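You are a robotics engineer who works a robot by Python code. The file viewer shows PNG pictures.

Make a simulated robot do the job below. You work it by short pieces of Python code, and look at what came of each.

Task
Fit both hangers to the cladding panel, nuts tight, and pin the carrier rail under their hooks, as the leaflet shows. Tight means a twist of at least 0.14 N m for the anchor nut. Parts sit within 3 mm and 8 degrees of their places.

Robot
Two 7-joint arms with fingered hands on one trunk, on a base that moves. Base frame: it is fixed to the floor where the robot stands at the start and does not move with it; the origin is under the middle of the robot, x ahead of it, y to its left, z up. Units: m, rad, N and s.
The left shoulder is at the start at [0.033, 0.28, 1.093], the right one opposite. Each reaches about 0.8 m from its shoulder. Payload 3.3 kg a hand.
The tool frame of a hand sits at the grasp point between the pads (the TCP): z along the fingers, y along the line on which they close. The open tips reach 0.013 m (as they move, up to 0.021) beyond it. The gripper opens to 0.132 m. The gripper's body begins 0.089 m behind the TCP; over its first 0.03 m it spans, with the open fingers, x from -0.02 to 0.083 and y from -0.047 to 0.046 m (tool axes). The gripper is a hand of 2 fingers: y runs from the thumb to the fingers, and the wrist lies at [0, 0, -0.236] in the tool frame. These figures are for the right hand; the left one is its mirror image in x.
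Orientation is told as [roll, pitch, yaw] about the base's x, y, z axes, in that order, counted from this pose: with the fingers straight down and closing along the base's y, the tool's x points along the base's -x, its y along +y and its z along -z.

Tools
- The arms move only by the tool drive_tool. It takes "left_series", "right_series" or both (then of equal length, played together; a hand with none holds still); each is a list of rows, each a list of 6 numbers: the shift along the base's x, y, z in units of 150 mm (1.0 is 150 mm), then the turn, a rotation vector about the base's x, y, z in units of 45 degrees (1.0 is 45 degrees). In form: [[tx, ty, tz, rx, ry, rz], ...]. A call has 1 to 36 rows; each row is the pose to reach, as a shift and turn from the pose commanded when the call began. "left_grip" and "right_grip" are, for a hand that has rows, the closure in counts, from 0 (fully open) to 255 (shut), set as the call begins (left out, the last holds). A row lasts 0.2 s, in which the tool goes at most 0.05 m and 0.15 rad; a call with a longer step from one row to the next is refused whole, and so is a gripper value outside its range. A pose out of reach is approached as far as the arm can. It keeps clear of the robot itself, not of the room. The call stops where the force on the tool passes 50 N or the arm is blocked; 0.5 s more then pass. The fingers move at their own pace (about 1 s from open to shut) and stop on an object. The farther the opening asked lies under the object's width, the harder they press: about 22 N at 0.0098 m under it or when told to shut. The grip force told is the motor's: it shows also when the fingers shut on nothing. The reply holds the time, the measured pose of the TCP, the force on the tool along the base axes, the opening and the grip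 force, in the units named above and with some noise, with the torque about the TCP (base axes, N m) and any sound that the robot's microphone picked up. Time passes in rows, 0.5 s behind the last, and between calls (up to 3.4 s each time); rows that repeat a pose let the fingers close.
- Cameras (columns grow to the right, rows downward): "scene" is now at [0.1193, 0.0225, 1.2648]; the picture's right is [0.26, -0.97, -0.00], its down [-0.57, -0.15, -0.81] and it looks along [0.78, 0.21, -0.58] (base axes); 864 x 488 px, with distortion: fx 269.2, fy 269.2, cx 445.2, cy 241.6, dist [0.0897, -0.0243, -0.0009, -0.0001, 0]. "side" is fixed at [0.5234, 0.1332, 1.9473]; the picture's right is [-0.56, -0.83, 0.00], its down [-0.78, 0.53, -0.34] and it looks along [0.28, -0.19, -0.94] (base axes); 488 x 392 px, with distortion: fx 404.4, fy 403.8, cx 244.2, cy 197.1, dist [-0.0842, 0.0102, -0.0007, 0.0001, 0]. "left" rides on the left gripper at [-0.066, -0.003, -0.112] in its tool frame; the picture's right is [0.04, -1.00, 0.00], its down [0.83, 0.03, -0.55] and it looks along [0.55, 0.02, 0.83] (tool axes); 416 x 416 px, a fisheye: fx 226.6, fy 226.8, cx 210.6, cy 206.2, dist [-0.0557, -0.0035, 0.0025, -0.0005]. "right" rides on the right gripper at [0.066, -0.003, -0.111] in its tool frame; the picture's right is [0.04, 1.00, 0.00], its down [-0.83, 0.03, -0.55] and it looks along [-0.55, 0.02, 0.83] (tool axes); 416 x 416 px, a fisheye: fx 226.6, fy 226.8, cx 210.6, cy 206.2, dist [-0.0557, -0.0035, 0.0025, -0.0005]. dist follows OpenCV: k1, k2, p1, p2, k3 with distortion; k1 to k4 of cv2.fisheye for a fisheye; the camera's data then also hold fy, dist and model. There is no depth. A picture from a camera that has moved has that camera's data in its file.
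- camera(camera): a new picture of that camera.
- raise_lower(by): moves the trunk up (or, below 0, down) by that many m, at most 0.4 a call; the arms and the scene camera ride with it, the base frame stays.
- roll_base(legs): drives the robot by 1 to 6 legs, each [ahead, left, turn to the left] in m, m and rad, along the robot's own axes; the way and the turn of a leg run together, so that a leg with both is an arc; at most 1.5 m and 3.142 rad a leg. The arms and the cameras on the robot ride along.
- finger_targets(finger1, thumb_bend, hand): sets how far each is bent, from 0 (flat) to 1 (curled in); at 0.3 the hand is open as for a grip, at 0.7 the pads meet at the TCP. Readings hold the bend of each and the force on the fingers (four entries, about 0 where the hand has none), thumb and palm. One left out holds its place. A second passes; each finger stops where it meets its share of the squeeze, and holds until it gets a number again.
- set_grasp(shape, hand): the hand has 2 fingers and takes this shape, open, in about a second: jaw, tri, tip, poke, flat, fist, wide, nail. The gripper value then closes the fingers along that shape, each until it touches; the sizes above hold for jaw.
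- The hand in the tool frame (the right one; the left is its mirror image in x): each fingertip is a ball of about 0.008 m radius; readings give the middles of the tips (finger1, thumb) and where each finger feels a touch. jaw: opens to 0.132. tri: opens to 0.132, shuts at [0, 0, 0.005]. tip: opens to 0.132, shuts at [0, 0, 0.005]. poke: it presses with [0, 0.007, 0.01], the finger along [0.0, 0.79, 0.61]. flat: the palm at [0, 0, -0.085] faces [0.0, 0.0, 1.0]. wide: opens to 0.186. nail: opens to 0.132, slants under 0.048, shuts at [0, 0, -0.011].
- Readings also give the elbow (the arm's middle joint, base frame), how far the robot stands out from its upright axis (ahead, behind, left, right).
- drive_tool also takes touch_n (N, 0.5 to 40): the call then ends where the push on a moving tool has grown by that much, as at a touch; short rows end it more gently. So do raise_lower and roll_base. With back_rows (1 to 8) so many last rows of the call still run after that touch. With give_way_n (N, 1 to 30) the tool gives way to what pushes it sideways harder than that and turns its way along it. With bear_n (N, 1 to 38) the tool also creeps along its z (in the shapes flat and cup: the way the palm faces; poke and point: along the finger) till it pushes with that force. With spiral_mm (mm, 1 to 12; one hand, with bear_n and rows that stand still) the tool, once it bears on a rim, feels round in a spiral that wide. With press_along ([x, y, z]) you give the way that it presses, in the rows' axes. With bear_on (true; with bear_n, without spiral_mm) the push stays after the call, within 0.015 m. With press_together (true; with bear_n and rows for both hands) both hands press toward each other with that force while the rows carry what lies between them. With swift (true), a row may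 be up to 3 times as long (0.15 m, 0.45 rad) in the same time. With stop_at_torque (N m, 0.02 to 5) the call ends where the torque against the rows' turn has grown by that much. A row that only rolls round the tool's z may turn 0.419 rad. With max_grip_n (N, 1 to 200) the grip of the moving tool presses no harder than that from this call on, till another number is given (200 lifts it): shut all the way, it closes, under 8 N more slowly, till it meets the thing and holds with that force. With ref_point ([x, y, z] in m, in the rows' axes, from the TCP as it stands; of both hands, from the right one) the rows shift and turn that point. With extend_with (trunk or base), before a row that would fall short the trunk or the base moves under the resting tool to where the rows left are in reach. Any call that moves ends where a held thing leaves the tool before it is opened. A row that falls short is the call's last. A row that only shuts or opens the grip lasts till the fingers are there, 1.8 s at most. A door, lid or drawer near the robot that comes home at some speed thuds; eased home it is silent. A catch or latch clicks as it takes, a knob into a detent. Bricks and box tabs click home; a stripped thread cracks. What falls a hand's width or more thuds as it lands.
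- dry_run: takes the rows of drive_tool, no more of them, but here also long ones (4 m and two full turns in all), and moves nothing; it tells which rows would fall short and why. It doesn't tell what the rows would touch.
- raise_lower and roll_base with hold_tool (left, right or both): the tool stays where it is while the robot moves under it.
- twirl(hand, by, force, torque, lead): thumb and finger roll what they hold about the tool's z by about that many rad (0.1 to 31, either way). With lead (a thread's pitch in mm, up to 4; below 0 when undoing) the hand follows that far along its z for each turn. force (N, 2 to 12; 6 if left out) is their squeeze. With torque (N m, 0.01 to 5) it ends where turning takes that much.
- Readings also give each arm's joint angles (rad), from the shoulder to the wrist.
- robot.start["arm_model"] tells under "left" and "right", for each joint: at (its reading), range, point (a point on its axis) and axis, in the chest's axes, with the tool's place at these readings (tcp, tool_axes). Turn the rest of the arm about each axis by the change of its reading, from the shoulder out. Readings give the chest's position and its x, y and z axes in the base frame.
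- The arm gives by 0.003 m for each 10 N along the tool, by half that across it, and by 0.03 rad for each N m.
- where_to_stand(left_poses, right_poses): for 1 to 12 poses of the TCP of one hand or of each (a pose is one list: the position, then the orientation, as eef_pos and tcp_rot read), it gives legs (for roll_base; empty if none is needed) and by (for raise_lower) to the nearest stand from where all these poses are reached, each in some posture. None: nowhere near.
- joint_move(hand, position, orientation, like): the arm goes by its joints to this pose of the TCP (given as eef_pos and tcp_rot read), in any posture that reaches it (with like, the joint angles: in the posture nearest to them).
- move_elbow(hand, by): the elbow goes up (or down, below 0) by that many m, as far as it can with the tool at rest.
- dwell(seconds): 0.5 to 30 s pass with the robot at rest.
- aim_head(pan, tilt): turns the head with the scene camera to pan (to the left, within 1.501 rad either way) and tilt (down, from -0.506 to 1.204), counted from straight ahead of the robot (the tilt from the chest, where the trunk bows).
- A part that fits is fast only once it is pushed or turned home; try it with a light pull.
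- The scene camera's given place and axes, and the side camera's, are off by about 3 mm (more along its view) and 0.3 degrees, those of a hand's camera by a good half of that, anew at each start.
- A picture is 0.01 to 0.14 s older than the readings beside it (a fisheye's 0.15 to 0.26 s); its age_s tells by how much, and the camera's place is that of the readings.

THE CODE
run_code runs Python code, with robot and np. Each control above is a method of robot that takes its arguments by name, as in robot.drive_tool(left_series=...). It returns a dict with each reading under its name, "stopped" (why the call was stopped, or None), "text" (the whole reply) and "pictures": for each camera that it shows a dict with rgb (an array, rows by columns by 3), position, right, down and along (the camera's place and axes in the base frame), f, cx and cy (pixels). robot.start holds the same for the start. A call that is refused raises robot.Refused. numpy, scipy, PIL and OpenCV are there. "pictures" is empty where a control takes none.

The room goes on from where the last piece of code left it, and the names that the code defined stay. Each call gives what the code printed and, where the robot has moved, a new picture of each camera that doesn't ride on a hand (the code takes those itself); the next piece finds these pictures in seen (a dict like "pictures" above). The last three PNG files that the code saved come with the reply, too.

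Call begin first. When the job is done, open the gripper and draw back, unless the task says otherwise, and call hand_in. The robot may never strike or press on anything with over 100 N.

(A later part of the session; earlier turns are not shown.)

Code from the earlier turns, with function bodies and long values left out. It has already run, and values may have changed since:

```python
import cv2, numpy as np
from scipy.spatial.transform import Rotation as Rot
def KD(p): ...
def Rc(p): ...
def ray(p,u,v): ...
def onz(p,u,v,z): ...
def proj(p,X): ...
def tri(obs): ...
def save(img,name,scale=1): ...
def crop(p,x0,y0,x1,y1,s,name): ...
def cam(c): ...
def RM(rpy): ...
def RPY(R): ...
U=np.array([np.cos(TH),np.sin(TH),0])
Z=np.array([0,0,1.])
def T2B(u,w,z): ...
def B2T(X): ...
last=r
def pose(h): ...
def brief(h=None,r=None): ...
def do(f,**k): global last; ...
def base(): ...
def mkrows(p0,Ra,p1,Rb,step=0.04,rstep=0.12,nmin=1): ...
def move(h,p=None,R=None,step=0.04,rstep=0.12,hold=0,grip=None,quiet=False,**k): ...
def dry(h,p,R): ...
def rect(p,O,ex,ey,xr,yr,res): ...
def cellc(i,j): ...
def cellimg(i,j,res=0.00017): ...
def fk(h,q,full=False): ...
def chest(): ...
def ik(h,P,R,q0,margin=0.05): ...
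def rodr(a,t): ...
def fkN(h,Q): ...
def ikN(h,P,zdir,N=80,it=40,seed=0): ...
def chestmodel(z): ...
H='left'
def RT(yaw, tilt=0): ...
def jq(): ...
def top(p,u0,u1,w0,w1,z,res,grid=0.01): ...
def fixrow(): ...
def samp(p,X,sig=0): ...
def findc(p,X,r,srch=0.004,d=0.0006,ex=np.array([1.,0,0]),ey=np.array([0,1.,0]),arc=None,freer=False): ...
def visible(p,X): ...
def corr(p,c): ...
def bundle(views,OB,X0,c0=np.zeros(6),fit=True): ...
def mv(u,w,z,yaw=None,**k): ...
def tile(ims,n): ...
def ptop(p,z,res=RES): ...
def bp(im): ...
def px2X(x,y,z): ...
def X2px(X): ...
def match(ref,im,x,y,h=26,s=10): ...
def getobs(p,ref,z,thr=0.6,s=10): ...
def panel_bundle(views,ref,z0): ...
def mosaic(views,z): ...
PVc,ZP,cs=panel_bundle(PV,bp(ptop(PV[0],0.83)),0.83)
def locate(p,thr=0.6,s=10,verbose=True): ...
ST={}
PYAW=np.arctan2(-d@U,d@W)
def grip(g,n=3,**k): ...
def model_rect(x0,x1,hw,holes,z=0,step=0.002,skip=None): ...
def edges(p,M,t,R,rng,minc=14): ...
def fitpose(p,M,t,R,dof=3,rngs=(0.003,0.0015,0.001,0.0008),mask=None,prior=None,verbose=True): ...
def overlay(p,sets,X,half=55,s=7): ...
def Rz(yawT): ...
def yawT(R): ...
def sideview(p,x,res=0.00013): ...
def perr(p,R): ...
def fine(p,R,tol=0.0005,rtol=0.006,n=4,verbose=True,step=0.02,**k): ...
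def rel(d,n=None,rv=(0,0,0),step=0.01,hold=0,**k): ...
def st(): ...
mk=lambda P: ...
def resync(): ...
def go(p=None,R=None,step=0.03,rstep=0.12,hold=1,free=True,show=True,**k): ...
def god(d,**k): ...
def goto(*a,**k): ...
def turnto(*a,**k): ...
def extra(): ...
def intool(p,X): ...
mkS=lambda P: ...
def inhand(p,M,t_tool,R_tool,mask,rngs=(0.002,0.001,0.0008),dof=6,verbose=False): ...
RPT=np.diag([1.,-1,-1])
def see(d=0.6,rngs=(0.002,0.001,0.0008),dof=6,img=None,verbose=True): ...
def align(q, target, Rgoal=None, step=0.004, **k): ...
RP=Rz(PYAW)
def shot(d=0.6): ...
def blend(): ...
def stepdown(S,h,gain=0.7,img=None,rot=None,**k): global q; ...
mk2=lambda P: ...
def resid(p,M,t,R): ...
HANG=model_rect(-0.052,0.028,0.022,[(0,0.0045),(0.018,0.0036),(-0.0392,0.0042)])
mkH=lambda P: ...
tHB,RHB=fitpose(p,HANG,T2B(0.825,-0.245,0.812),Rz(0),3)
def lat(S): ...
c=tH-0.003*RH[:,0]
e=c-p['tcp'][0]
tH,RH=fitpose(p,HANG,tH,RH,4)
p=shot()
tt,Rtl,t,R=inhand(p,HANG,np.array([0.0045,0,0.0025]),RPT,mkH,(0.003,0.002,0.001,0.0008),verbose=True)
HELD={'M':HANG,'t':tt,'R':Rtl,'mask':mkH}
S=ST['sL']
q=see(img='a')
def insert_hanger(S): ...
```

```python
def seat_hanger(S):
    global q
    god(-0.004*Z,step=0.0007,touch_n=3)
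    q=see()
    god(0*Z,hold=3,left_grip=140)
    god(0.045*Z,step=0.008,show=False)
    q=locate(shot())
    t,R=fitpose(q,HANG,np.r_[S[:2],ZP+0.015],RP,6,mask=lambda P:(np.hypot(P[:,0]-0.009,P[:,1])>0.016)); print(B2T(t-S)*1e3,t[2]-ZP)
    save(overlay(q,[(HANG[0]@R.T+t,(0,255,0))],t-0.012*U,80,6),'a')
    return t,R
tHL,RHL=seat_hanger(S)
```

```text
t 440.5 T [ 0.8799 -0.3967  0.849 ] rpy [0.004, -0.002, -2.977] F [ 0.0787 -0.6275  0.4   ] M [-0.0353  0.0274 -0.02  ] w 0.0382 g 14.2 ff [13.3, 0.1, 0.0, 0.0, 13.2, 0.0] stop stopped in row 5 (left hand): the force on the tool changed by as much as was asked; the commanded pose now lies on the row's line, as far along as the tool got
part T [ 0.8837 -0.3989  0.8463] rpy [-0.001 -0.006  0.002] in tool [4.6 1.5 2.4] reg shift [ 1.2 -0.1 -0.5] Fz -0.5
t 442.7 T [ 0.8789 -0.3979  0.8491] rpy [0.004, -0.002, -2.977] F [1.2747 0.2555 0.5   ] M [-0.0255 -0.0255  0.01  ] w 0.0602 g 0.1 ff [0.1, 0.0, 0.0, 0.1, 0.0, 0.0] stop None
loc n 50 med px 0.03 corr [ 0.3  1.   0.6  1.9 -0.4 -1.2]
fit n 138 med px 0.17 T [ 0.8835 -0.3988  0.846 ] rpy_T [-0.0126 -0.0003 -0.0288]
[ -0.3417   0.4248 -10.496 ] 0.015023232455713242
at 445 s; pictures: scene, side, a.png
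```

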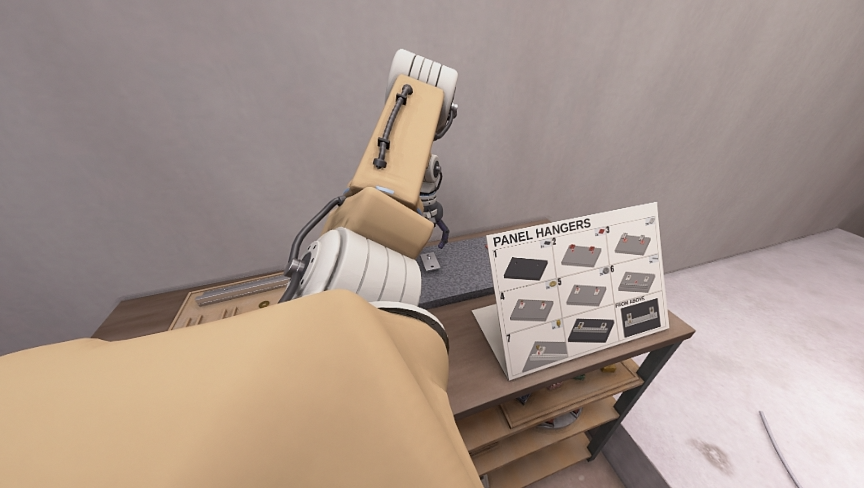

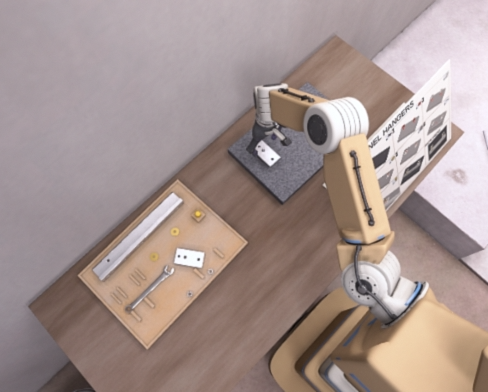

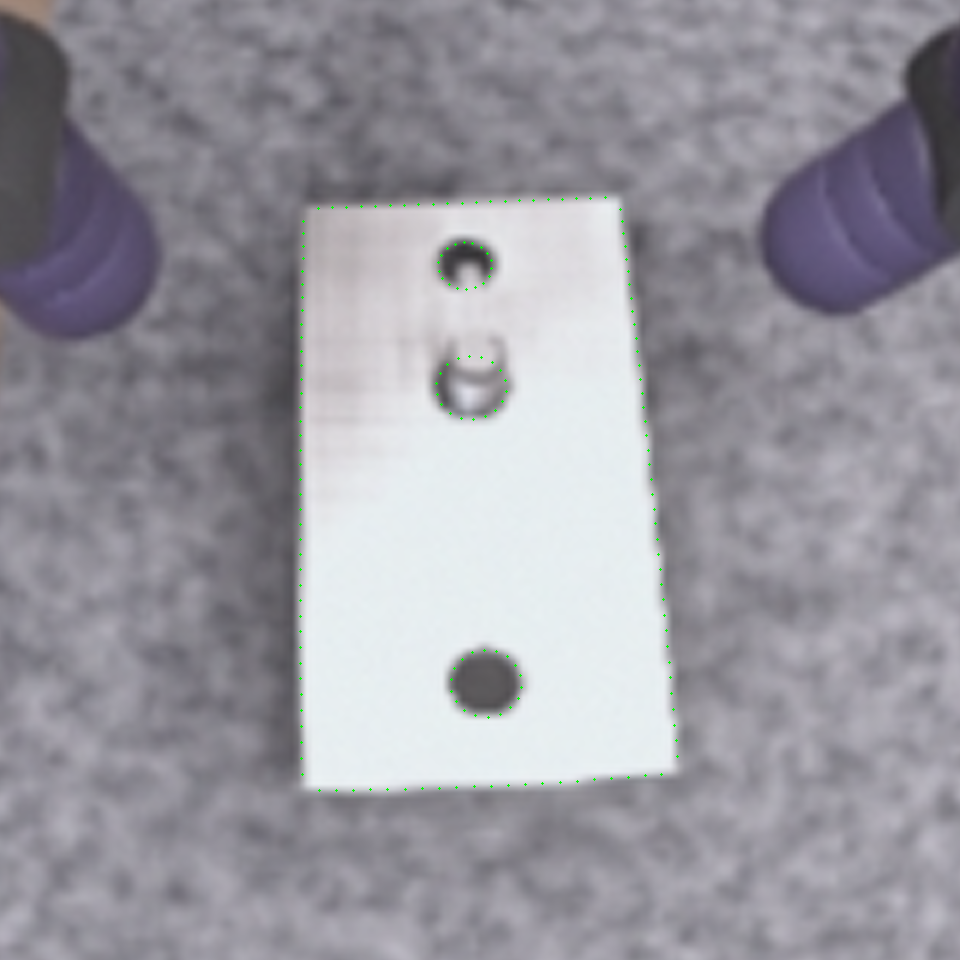

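```python
go(T2B(0.83,-0.36,0.91),RT(np.pi),show=False)
grip(145,1,max_grip_n=200)
goto(0.165,0.14,-np.pi/2)
go(T2B(0.814,-0.0144,0.845),RT(np.pi+0.618),step=0.02); jq()
p=shot(); tH,RH=fitpose(p,HANG,T2B(0.8166,-0.0127,0.822),Rz(0.618),4); c=tH-0.004*RH[:,0]; e=c-p['tcp'][0]
god(e+0.0025*Z,R=RT(yawT(RH)+np.pi),step=0.003,touch_n=3)
p=shot(); tH,RH=fitpose(p,HANG,tH,RH,4); t6,R6=fitpose(p,HANG,tH,RH,6); print(intool(p,tH)*1e3)
save(overlay(p,[(HANG[0]@RH.T+tH,(0,255,0))],tH,110,4),'a')
```

```text
base T [0.164 0.144] -1.5630000000000002 None
t 451.2 T [ 0.8137 -0.0149  0.8445] rpy [0.002, 0.001, -2.324] F [ 0.471  -0.7058 -0.4   ] M [-0.002  -0.0098  0.01  ] w 0.0569 g 0.0 ff [0.0, 0.0, 0.0, 0.0, 0.1, 0.1] stop None
q [2.517, 0.824, 2.091, 1.752, 0.262, 0.387, 2.646] elbowT [ 0.6746 -0.0007  1.3139] chestz 1.1809
fit n 164 med px 0.22 T [ 0.8179 -0.0116  0.8212] rpy_T [0.     0.     0.6224]
t 454.2 T [ 0.8137 -0.0135  0.8227] rpy [0.005, 0.002, -2.326] F [-0.0585 -0.8041  2.4   ] M [-0.0471 -0.0314  0.    ] w 0.0568 g 0.0 ff [1.5, 0.1, 0.0, 0.0, 0.0, 0.1] stop stopped in row 9 (left hand): the force on the tool changed by as much as was asked; the commanded pose now lies on the row's line, as far along as the tool got
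fit n 163 med px 0.20 T [ 0.8178 -0.0126  0.82  ] rpy_T [0.     0.     0.6232]
fit n 163 med px 0.17 T [ 0.8179 -0.0127  0.82  ] rpy_T [ 0.0206 -0.0127  0.6244]
[4.0037 0.2852 2.4526]
at 455 s; pictures: scene, side, a.png
```

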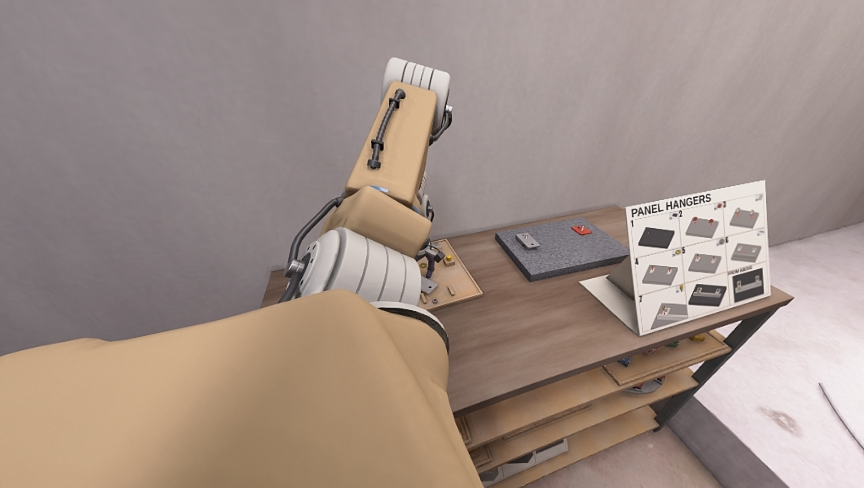

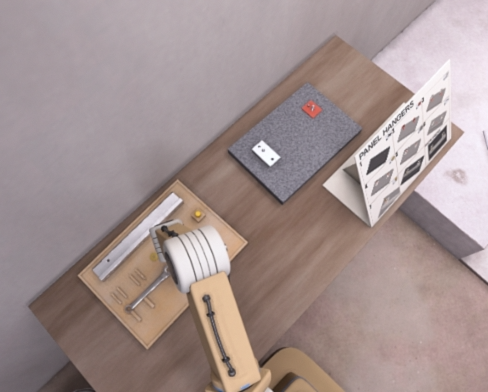

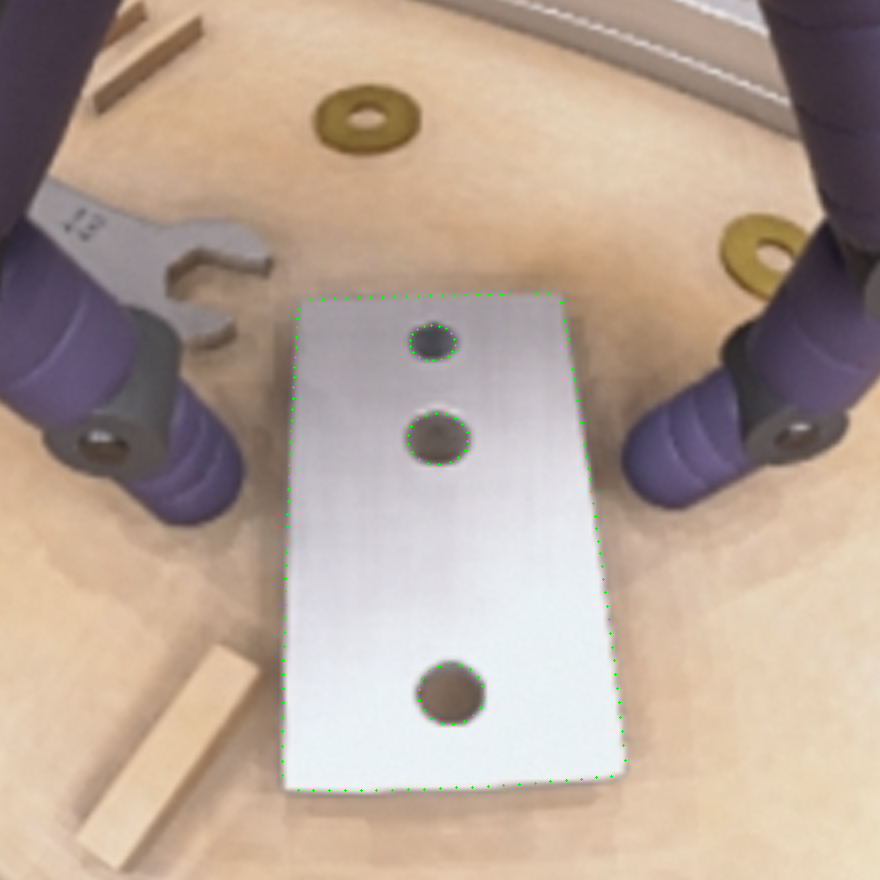

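```python
god(0.0006*Z,hold=5,left_grip=255,max_grip_n=14); print(last['left_fingertips'])
god(0.02*Z,step=0.004,show=False)
go(T2B(0.86,-0.03,0.905),RT(np.pi+PYAW),step=0.015)
p=shot()
tt,Rtl,t,R=inhand(p,HANG,np.array([0.004,0,0.0025]),RPT,mkH,(0.003,0.002,0.001,0.0008),verbose=True); print(tt*1e3,Rot.from_matrix(RPT.T@Rtl).as_rotvec())
HELD={'M':HANG,'t':tt,'R':Rtl,'mask':mkH}
goto(0.165,-0.43,-np.pi/2)
S=ST['sR']
go(S+0.035*Z-0.004*U,RT(np.pi+PYAW),step=0.015)
q=see()
stepdown(S,0.018,gain=1.0,img='b')
```

```text
t 457.1 T [ 0.8144 -0.0141  0.8238] rpy [0.001, 0.002, -2.325] F [-0.157   0.2353 -0.2   ] M [0.   0.   0.01] w 0.0388 g 14.1 ff [13.9, 0.1, 0.0, 0.1, 13.8, 0.0] stop None
[[-0.0008, 0.0276, 0.0049], [0.0001, -0.0262, 0.004]]
t 460.1 T [ 0.8599 -0.0304  0.9053] rpy [-0.007, -0.003, -2.974] F [ 0.765  -0.2546 -0.1   ] M [ 0.0177 -0.0137  0.    ] w 0.0386 g 14.1 ff [13.8, 0.0, 0.0, 0.1, 13.8, 0.0] stop None
fit n 124 med px 0.31 T [ 0.8627 -0.0307  0.9006] rpy_T [ 0.013  -0.0375 -0.023 ]
[3.4213 0.4395 2.7897] [ 0.0085 -0.0401  0.0055]
base T [ 0.1653 -0.4303] -1.556 None
t 465.9 T [ 0.8719 -0.6181  0.8902] rpy [0.004, 0.0, -2.982] F [-0.3138 -0.0393 -0.3   ] M [-0.002   0.0412  0.02  ] w 0.0386 g 13.6 ff [13.8, 0.0, 0.1, 0.0, 13.8, 0.1] stop None
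part T [ 0.8759 -0.6188  0.8876] rpy [-0.003 -0.033  0.001] in tool [3.2 0.4 2.5] reg shift [ 1.2 -1.4 -0.9] Fz -1.4
err [ 0.  -0.1 18.8] rpy [ 0.013 -0.033 -0.001] in tool [3.2 1.1 2.2] F [-0.6  0.6 -1.7] ff 14.0 13.9 None
at 469 s; pictures: scene, side, b.png
```

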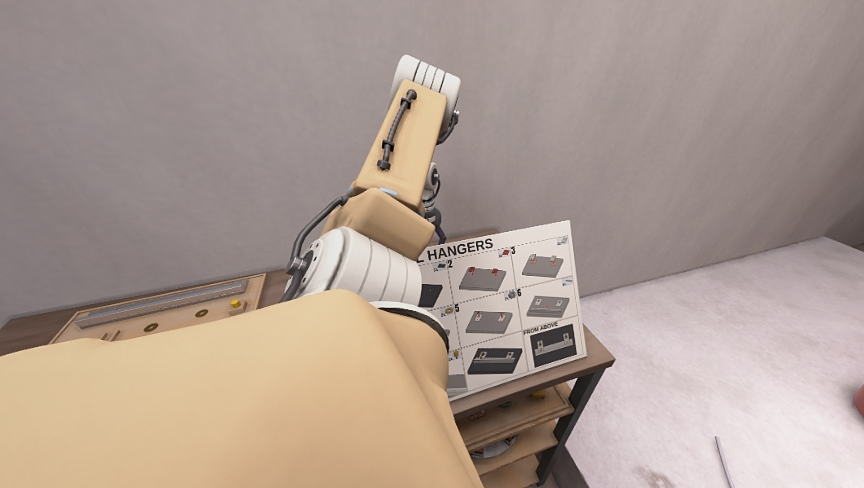

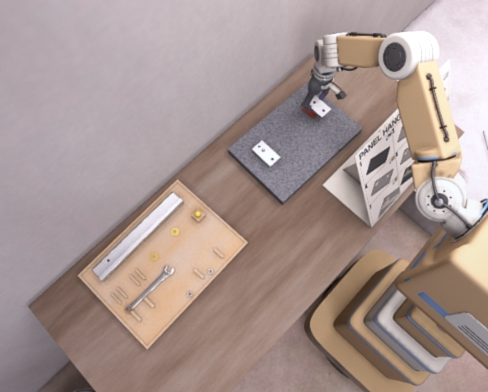

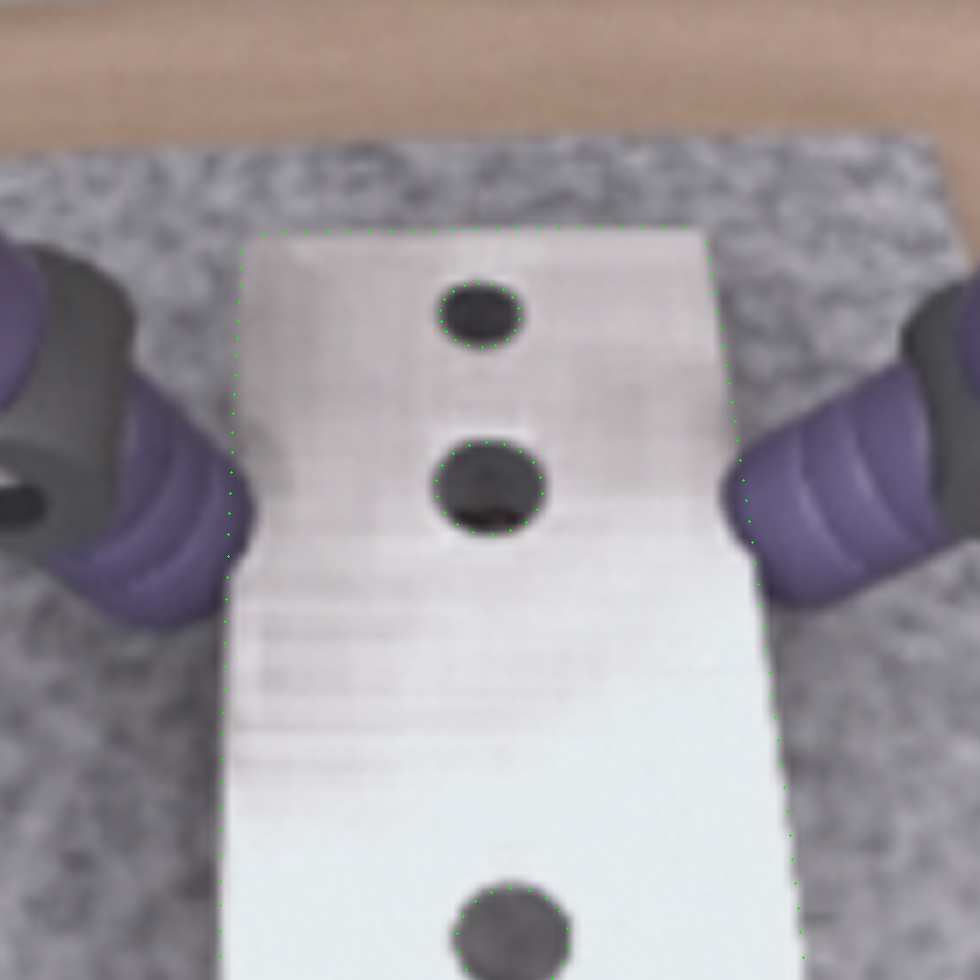

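```python
stepdown(S-0.0003*U,0.017,gain=0.8,rot=RP@Rot.from_rotvec([0,-0.006,0]).as_matrix())
insert_hanger(S)
```

```text
err [-0.3 -0.3 17.1] rpy [ 0.007 -0.017 -0.001] in tool [3.2 1.1 2.2] F [-1.4 -0.3 -0.7] ff 14.0 14.0 None
err [ 0.1  0.  16. ] rpy [ 0.005 -0.017 -0.001] in tool [3.2 1.1 2.2] F [-0.3  0.5 -1.8] ff 14.0 14.0 None
err [ 1.2 -0.2 10.6] rpy [ 0.01  -0.017 -0.002] in tool [3.2 1.1 2.2] F [-0.3 -0.5 -1.2] ff 14.1 14.0 None
err [ 0.  -0.3  5.3] rpy [ 0.001 -0.016 -0.002] in tool [3.2 1.  2.2] F [-0.6  0.6 -0.6] ff 13.6 13.5 None
err [ 0.3 -0.4  0.1] rpy [ 0.008 -0.016 -0.001] in tool [3.2 1.  2.2] F [-0.1  0.  -1. ] ff 13.5 13.6 None
err [-0.2  0.  -2.7] rpy [ 0.028 -0.012 -0.001] in tool [3.5 1.  2.1] F [ 3.   0.2 -1.3] ff 13.2 13.7 None
err [-0.2 -0.5 -6.1] rpy [ 0.026 -0.018 -0.002] in tool [3.3 1.  2. ] F [ 0.7  1.  -0.6] ff 13.5 13.4 None
err [ 0.2  0.6 -9.6] rpy [ 0.025 -0.024 -0.004] in tool [3.2 1.  2.1] F [ 0.3  0.4 -0.6] ff 13.7 13.2 None
at 482 s; pictures: scene, side, a.png
```

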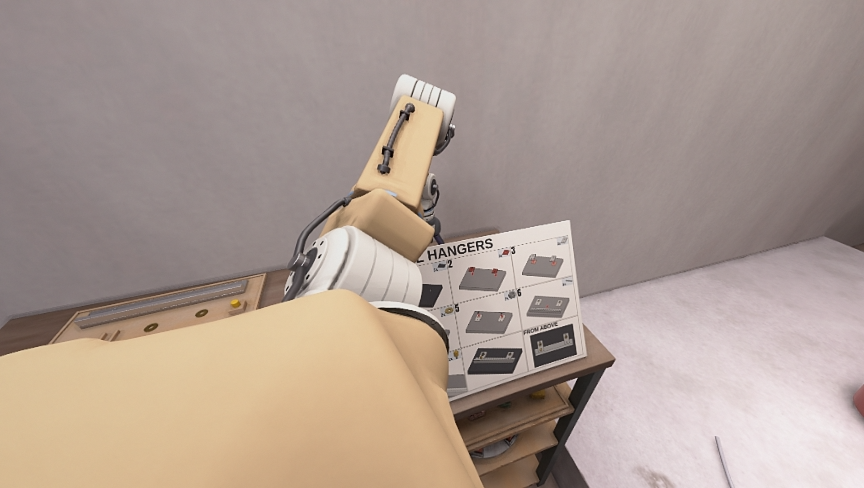

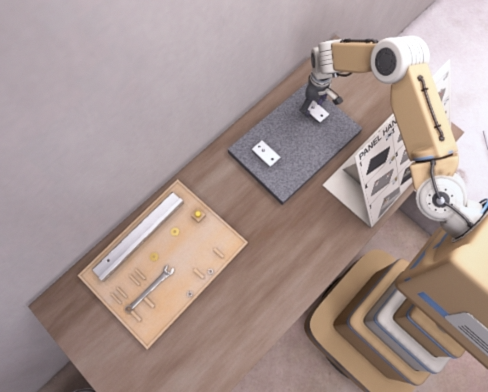

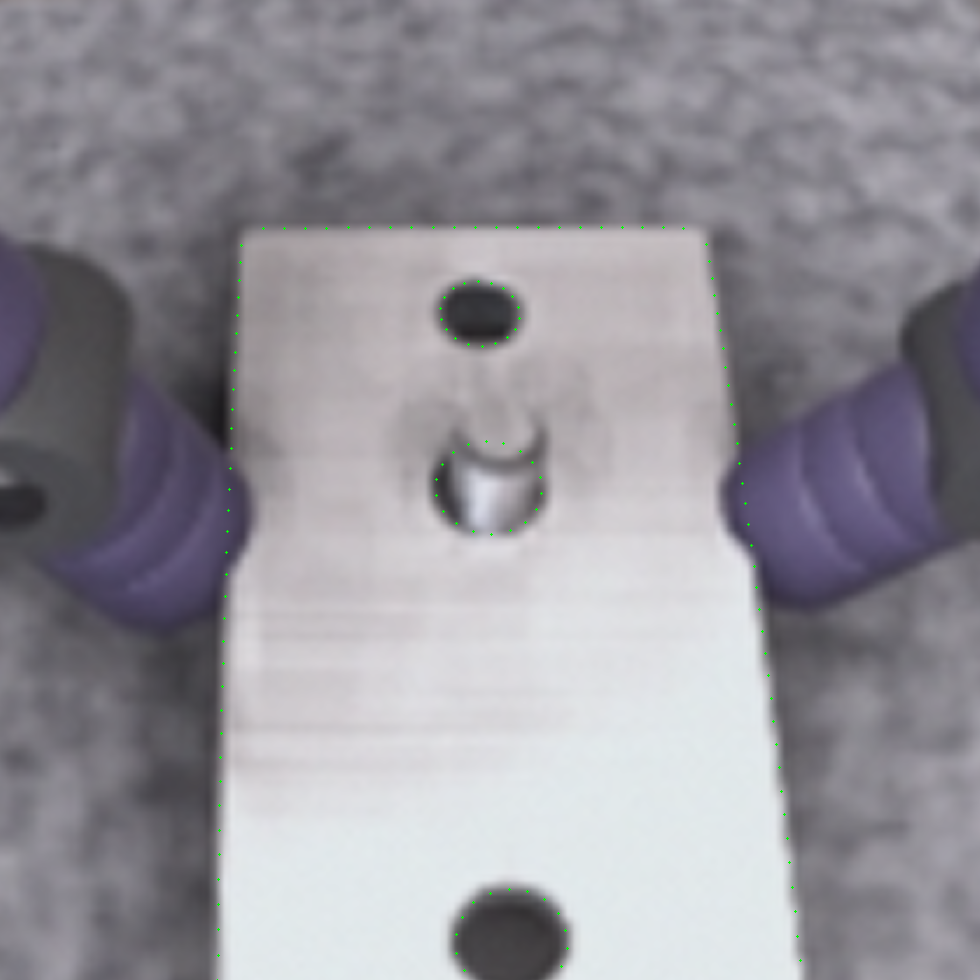

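```python
tHR,RHR=seat_hanger(S)
go(T2B(0.86,-0.60,0.91),RT(np.pi),show=False)
do('set_grasp',shape='nail',hand=H); grip(186,4,max_grip_n=200); print(last['left_width'])
goto(0.175,0.12,-np.pi/2)
go(T2B(0.893,-0.043,0.84),RT(np.pi),step=0.02); jq()
def model_ring(r0,r1,z=0):
    P=[];N=[]
    for a in np.arange(0,2*np.pi,2*np.pi/48): P.append([r1*np.cos(a),r1*np.sin(a),z]);N.append([np.cos(a),np.sin(a),0])
    for a in np.arange(0,2*np.pi,2*np.pi/24): P.append([r0*np.cos(a),r0*np.sin(a),z]);N.append([-np.cos(a),-np.sin(a),0])
    return np.array(P),np.array(N)
WASH=model_ring(0.0043,0.012)
p=shot(); tW,RW=fitpose(p,WASH,T2B(0.8955,-0.0428,0.811),Rz(0),2); t3,_=fitpose(p,WASH,tW,RW,'t')
save(overlay(p,[(WASH[0]@RW.T+tW,(0,255,0))],tW,90,6),'b')
```

```text
t 482.9 T [ 0.8717 -0.6183  0.8485] rpy [0.011, -0.018, -2.982] F [-0.6275 -0.0787  0.3   ] M [ 0.0137  0.0177 -0.02  ] w 0.0392 g 14.0 ff [13.7, 0.0, 0.0, 0.0, 13.6, 0.0] stop stopped in row 4 (left hand): the force on the tool changed by as much as was asked; the commanded pose now lies on the row's line, as far along as the tool got
part T [ 0.8765 -0.6192  0.8457] rpy [-0.008 -0.009 -0.004] in tool [3.2 0.7 2.1] reg shift [ 1.  -1.5 -0.5] Fz 0.4
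t 485.2 T [ 0.872  -0.6182  0.8484] rpy [0.009, -0.018, -2.982] F [-0.3331 -0.6473  0.7   ] M [ 0.0059 -0.0216  0.    ] w 0.06 g 0.1 ff [0.0, 0.1, 0.0, 0.1, 0.1, 0.0] stop None
loc n 56 med px 0.03 corr [-1.   0.8  0.5  3.   1.2 -2. ]
fit n 138 med px 0.15 T [ 0.8765 -0.619   0.8452] rpy_T [-0.017  -0.0057 -0.0339]
[ -0.0934   0.3464 -11.0957] 0.014207377680736655
0.0365
base T [0.1799 0.1182] -1.585 None
t 496.8 T [ 0.8923 -0.0426  0.8394] rpy [-0.001, -0.005, -2.945] F [ 0.5101 -0.5097  0.7   ] M [-0.0137 -0.0177  0.    ] w 0.0365 g 0.0 ff [0.0, 0.0, 0.0, 0.0, 0.1, 0.1] stop None
q [2.386, 0.97, 2.054, 1.389, 0.44, 0.578, 2.122] elbowT [ 0.7101 -0.0293  1.2733] chestz 1.1814
fit n 69 med px 0.18 T [ 0.8973 -0.0429  0.811 ] rpy_T [0. 0. 0.]
fit n 68 med px 0.17 T [ 0.8977 -0.0429  0.8103] rpy_T [0. 0. 0.]
at 497 s; pictures: scene, side, a.png, b.png
```

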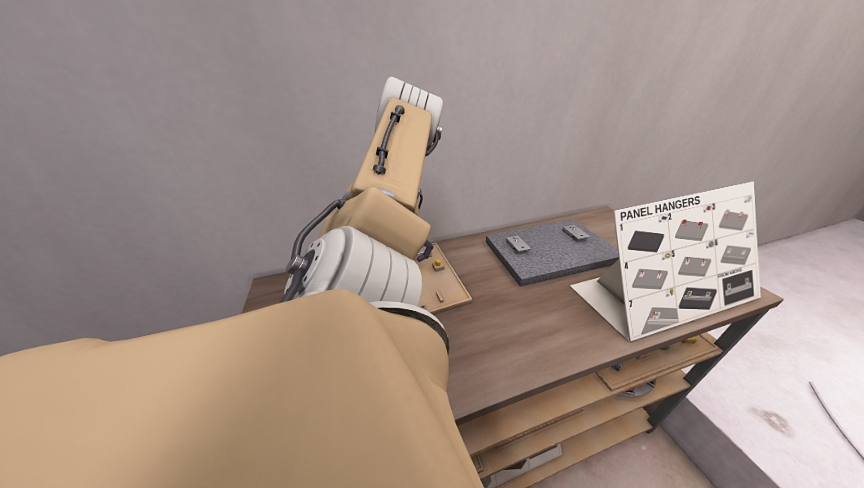

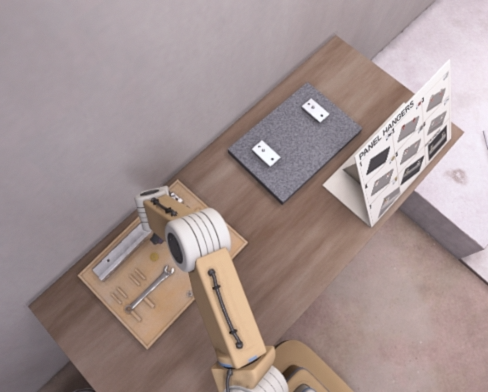

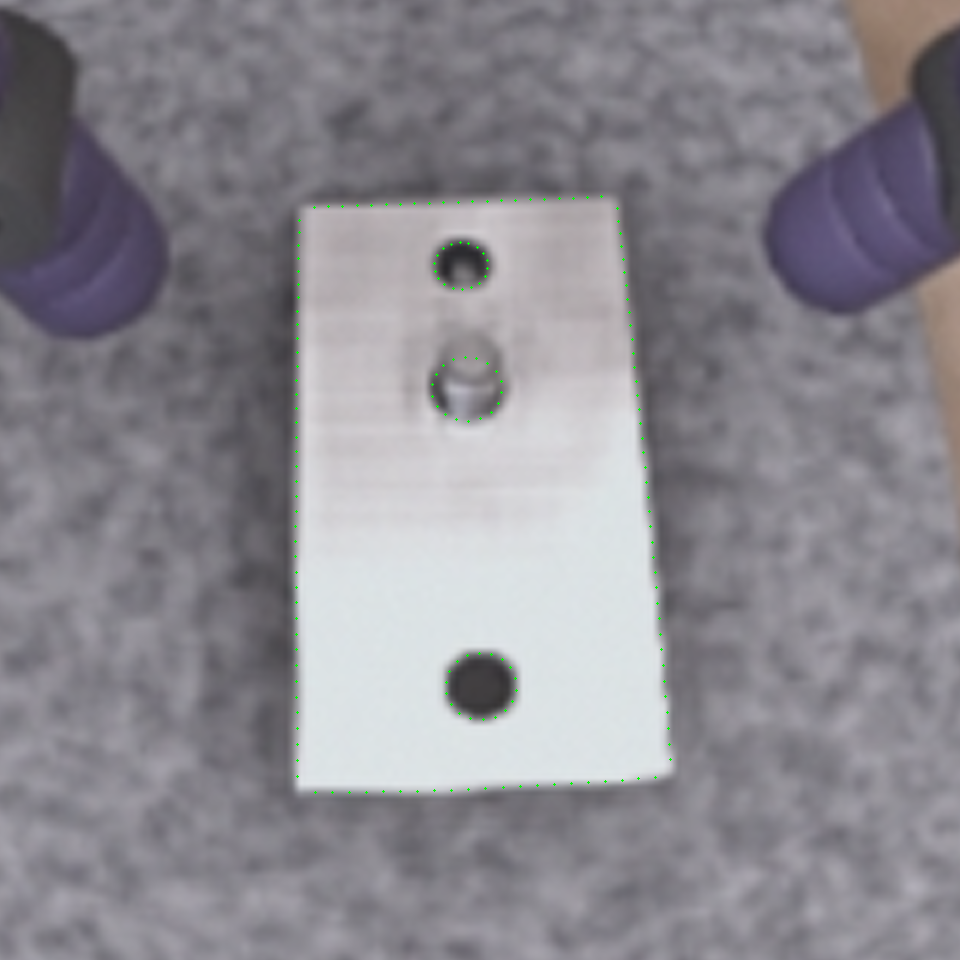

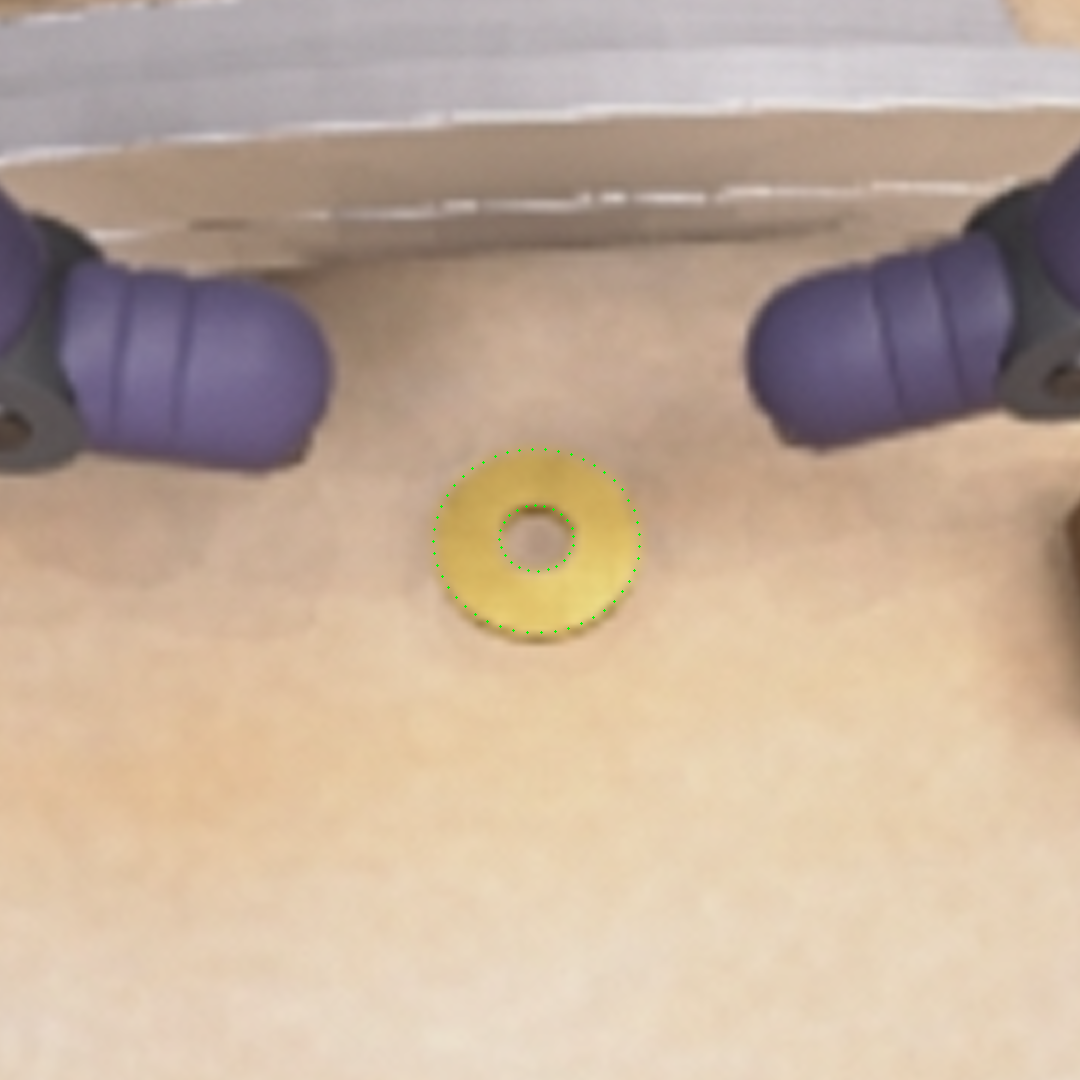

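```python
def pick_flat(M,t,R,yaw,g,zfloor=0.8095,dof=2,img='a'):
    grip(g,3)
    p=shot(); t,R=fitpose(p,M,t,R,dof)
    god(np.r_[t[:2],zfloor+0.008]-p['tcp'][0],R=RT(yaw),step=0.006,show=False)
    for i in range(3):
        p=shot(); t,R=fitpose(p,M,t,R,'t' if dof==2 else 4,verbose=False); e=t-p['tcp'][0]; print('off',B2T(e)*1e3)
        if i and np.linalg.norm(e[:2])<0.0009: break
        god(np.r_[e[:2]*0.8,(zfloor+0.001)-p['tcp'][0][2] if i==0 else 0],step=0.002,show=False)
    god(0*Z,hold=7,bear_n=3); print(last['left_fingertips'])
    p=shot(0.5); t,R=fitpose(p,M,t,R,'t' if dof==2 else 4); print('in tool',intool(p,t)*1e3)
    save(overlay(p,[(M[0]@R.T+t,(0,255,0))],t,70,7),img)
    return t,R,p
tW,RW,p=pick_flat(WASH,tW,RW,np.pi+0.2,194)
```

```text
fit n 64 med px 0.19 T [ 0.8974 -0.0428  0.811 ] rpy_T [0. 0. 0.]
off [ 0.9651  1.0658 -5.1225]
off [-0.6898 -0.0771  0.3623]
t 504.6 T [ 0.8969 -0.0418  0.8056] rpy [0.0, 0.001, -2.745] F [-0.608   0.0194  3.    ] M [ 0.0059  0.0294 -0.01  ] w 0.0319 g 0.0 ff [2.1, 0.1, 0.0, 0.0, 1.2, 0.0] stop None
[[-0.0001, 0.0242, -0.011], [-0.0005, -0.0236, -0.0123]]
fit n 71 med px 0.22 T [ 0.898  -0.0421  0.8107] rpy_T [0. 0. 0.]
in tool [-0.6273  0.3049 -5.1893]
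at 505 s; pictures: scene, side, a.png
```

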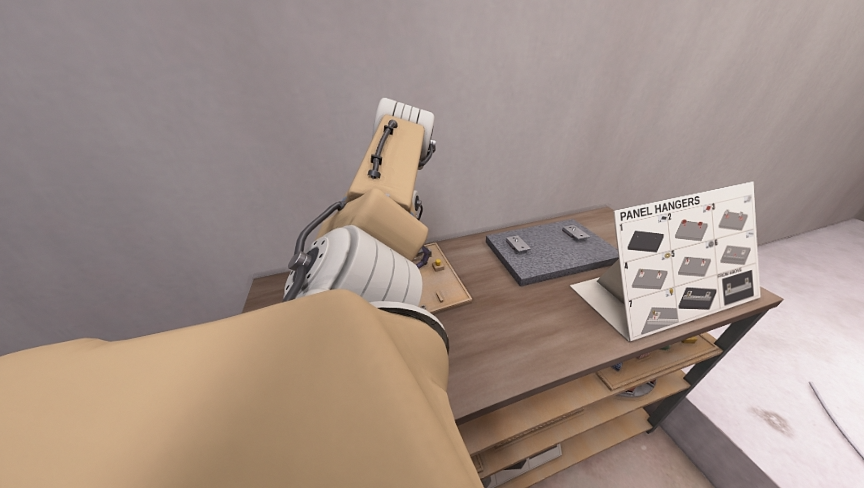

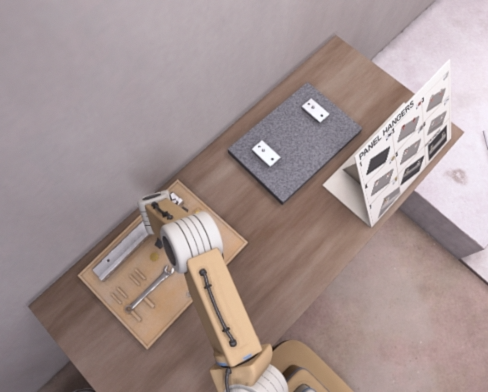

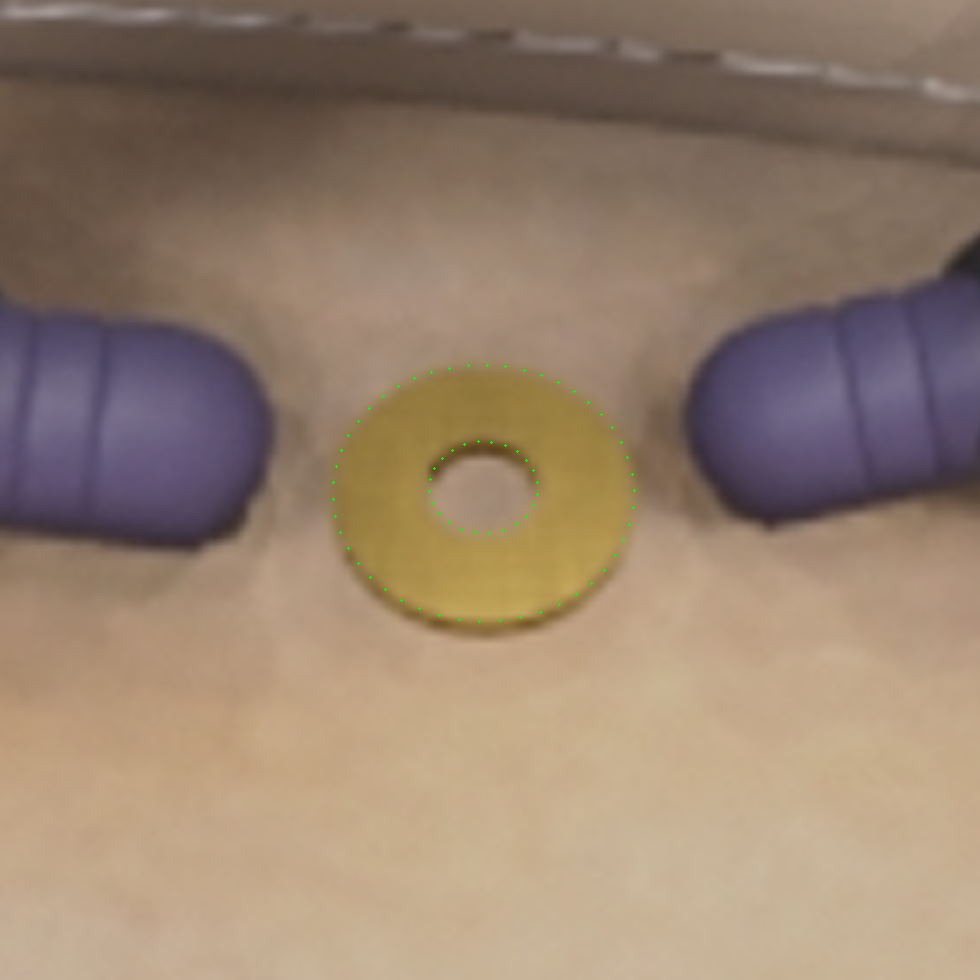

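```python
mkW=lambda P:np.abs(P[:,1])<0.0085
def close_lift(M,mask,t0,img='a',dof=6):
    god(0*Z,hold=8,bear_n=3,left_grip=255,max_grip_n=5); print(last['left_fingertips'])
    p=shot(0.5); a=overlay(p,[],p['tcp'][0]+0.005*Z,60,7)
    god(0.016*Z,step=0.005)
    p=shot(0.5)
    tt,Rtl,t,R=inhand(p,M,t0,RPT,mask,(0.002,0.0015,0.0008),dof=dof,verbose=True); print(tt*1e3,Rot.from_matrix(RPT.T@Rtl).as_rotvec())
    save(np.hstack([a,overlay(p,[(M[0]@R.T+t,(0,255,0))],t,60,7)]),img)
    return tt,Rtl
tt,Rtl=close_lift(WASH,mkW,np.array([-0.0006,0,-0.0055]))
```

```text
t 507.1 T [ 0.8971 -0.0419  0.8058] rpy [-0.002, 0.001, -2.745] F [0.5882 0.3925 2.6   ] M [0.0412 0.002  0.03  ] w 0.0161 g 5.1 ff [5.5, 0.1, 0.1, 0.0, 5.7, 0.1] stop None
[[0.0001, 0.0144, -0.0107], [-0.0001, -0.0187, -0.0113]]
t 508.9 T [ 0.8985 -0.0419  0.8205] rpy [0.0, 0.001, -2.745] F [-1.0198 -0.0004 -0.3   ] M [-0.0039 -0.0196 -0.03  ] w 0.0154 g 4.8 ff [3.9, 0.0, 0.0, 0.0, 3.9, 0.0] stop None
Traceback (most recent call last):
  File "code36", line 4, in inhand
    P,Rt=p['tcp']; t,R=fitpose(p,M,P+Rt@t_tool,Rt@R_tool,dof,rngs=rngs,mask=mask,verbose=verbose)
                       ~~~~~~~^^^^^^^^^^^^^^^^^^^^^^^^^^^^^^^^^^^^^^^^^^^^^^^^^^^^^^^^^^^^^^^^^^^
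  File "code27", line 30, in fitpose
    idx,uv=edges(p,Mi,t,R,rng); Pm=Mi[0][idx]; Tm=np.cross([0,0,1.],Mi[1][idx])
           ~~~~~^^^^^^^^^^^^^^
  File "code27", line 24, in edges
    return np.array(idx),proj(p,np.array(out))
                         ~~~~^^^^^^^^^^^^^^^^^
  File "code2", line 18, in proj
    Xc=(X-np.array(p['position']))@Rc(p).T
        ~^~~~~~~~~~~~~~~~~~~~~~~~
ValueError: operands could not be broadcast together with shapes (1,0) (3,)
at 509 s; pictures: scene, side
```

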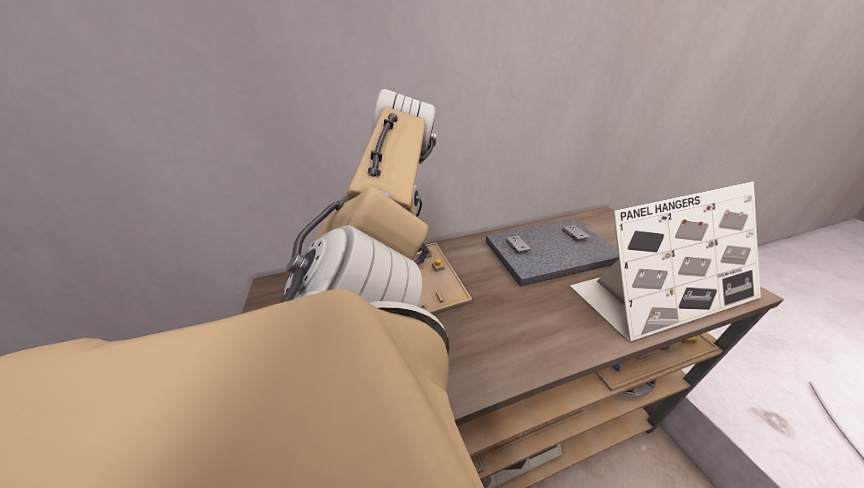

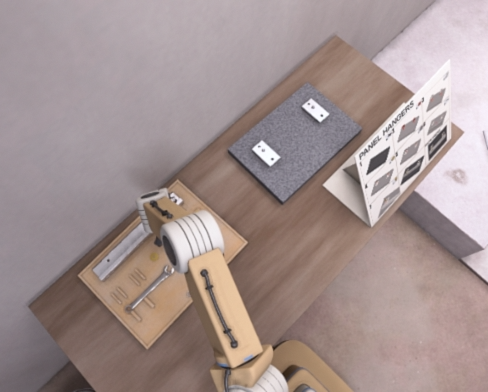

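```python
p=shot(0.5); st(); print(last['left_fingertips'])
save(overlay(p,[],p['tcp'][0]+0.005*Z,60,8),'a')
```

```text
t 509.9 T [ 0.8986 -0.0418  0.8204] rpy [0.0, 0.001, -2.745] F [0.5686 0.2944 0.5   ] M [0. 0. 0.] w 0.0154 g 4.9 ff [3.9, 0.0, 0.1, 0.1, 4.0, 0.0] stop None
[[0.0001, 0.0144, -0.0107], [-0.0003, -0.0185, -0.011]]
at 510 s; pictures: scene, side, a.png
```

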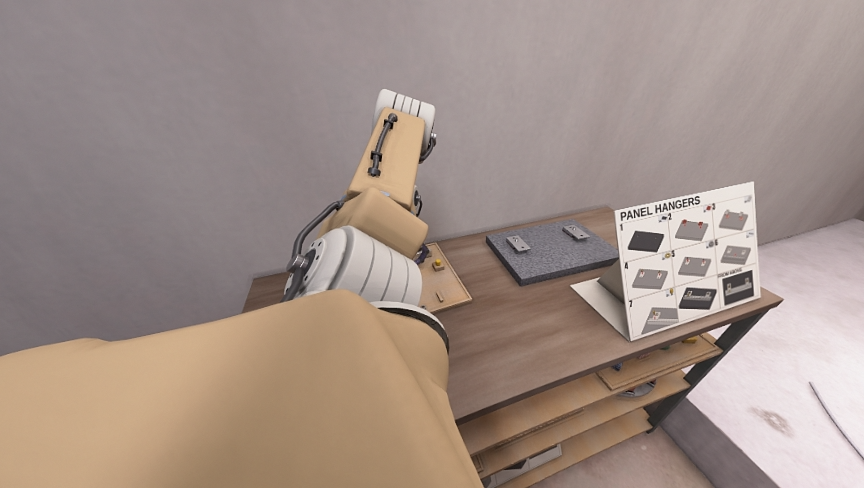

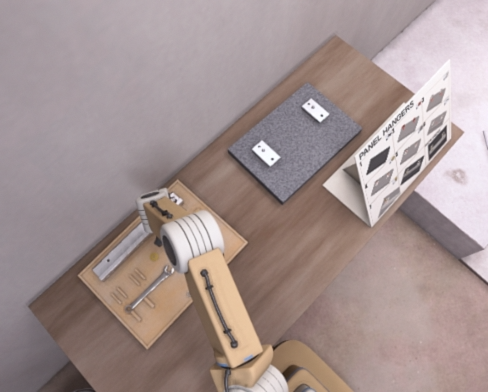

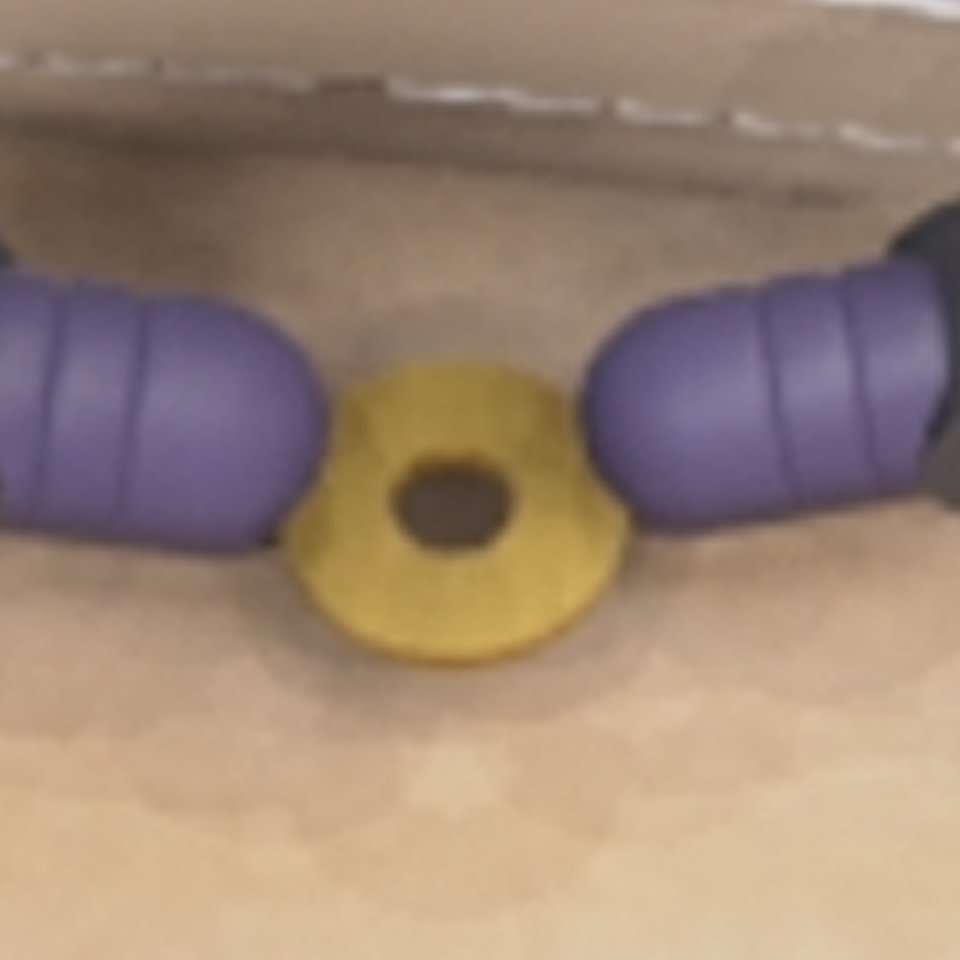

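```python
mkW=lambda P:(np.abs(P[:,1])<0.0065)|(P[:,0]<-0.004)
tt,Rtl,t,R=inhand(p,WASH,np.array([-0.0015,-0.002,-0.005]),RPT,mkW,(0.002,0.0015,0.0008),dof='t',verbose=True); print(tt*1e3)
save(overlay(p,[(WASH[0]@R.T+t,(0,255,0))],t,50,8),'a')
_see=see
def see(d=0.6,img=None,verbose=True,**k): return _see(d,dof=HELD.get('dof',6),img=img,verbose=verbose,rngs=HELD.get('rngs',(0.002,0.001,0.0008)))
god(0.03*Z,step=0.01,show=False)
go(T2B(0.87,-0.05,0.905),RT(np.pi+PYAW),step=0.015,show=False)
goto(0.165,-0.43,-np.pi/2)
HELD={'M':WASH,'t':tt,'R':Rtl,'mask':mkW,'dof':'t'}
S=ST['sR']
go(S+0.012*Z,RT(np.pi+PYAW),step=0.015)
q=see()
stepdown(S,0.006,gain=1.0,img='b')
```

```text
fit n 49 med px 0.14 T [ 0.8955 -0.0402  0.8246] rpy_T [ 0.0017 -0.0024  0.2002]
[-1.2181 -1.6817 -4.0763]
base T [ 0.1577 -0.4419] -1.584 None
t 518.8 T [ 0.8783 -0.6191  0.8695] rpy [-0.003, -0.003, -2.973] F [-0.3921 -0.4316  0.1   ] M [-0.0039 -0.0196  0.03  ] w 0.0154 g 5.3 ff [3.9, 0.0, 0.0, 0.1, 3.9, 0.0] stop None
part T [ 0.8768 -0.6175  0.8735] rpy [ 0.    -0.001  0.002] in tool [-1.5 -1.7 -4.6] reg shift [ 0.1 -0.9 -0.8] Fz -0.1
err [-0.1 -0.3  4.1] rpy [-0.    -0.001  0.002] in tool [-1.6 -1.6 -4.6] F [-0.7  0.5 -0.2] ff 3.9 4.0 None
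at 522 s; pictures: scene, side, a.png, b.png
```

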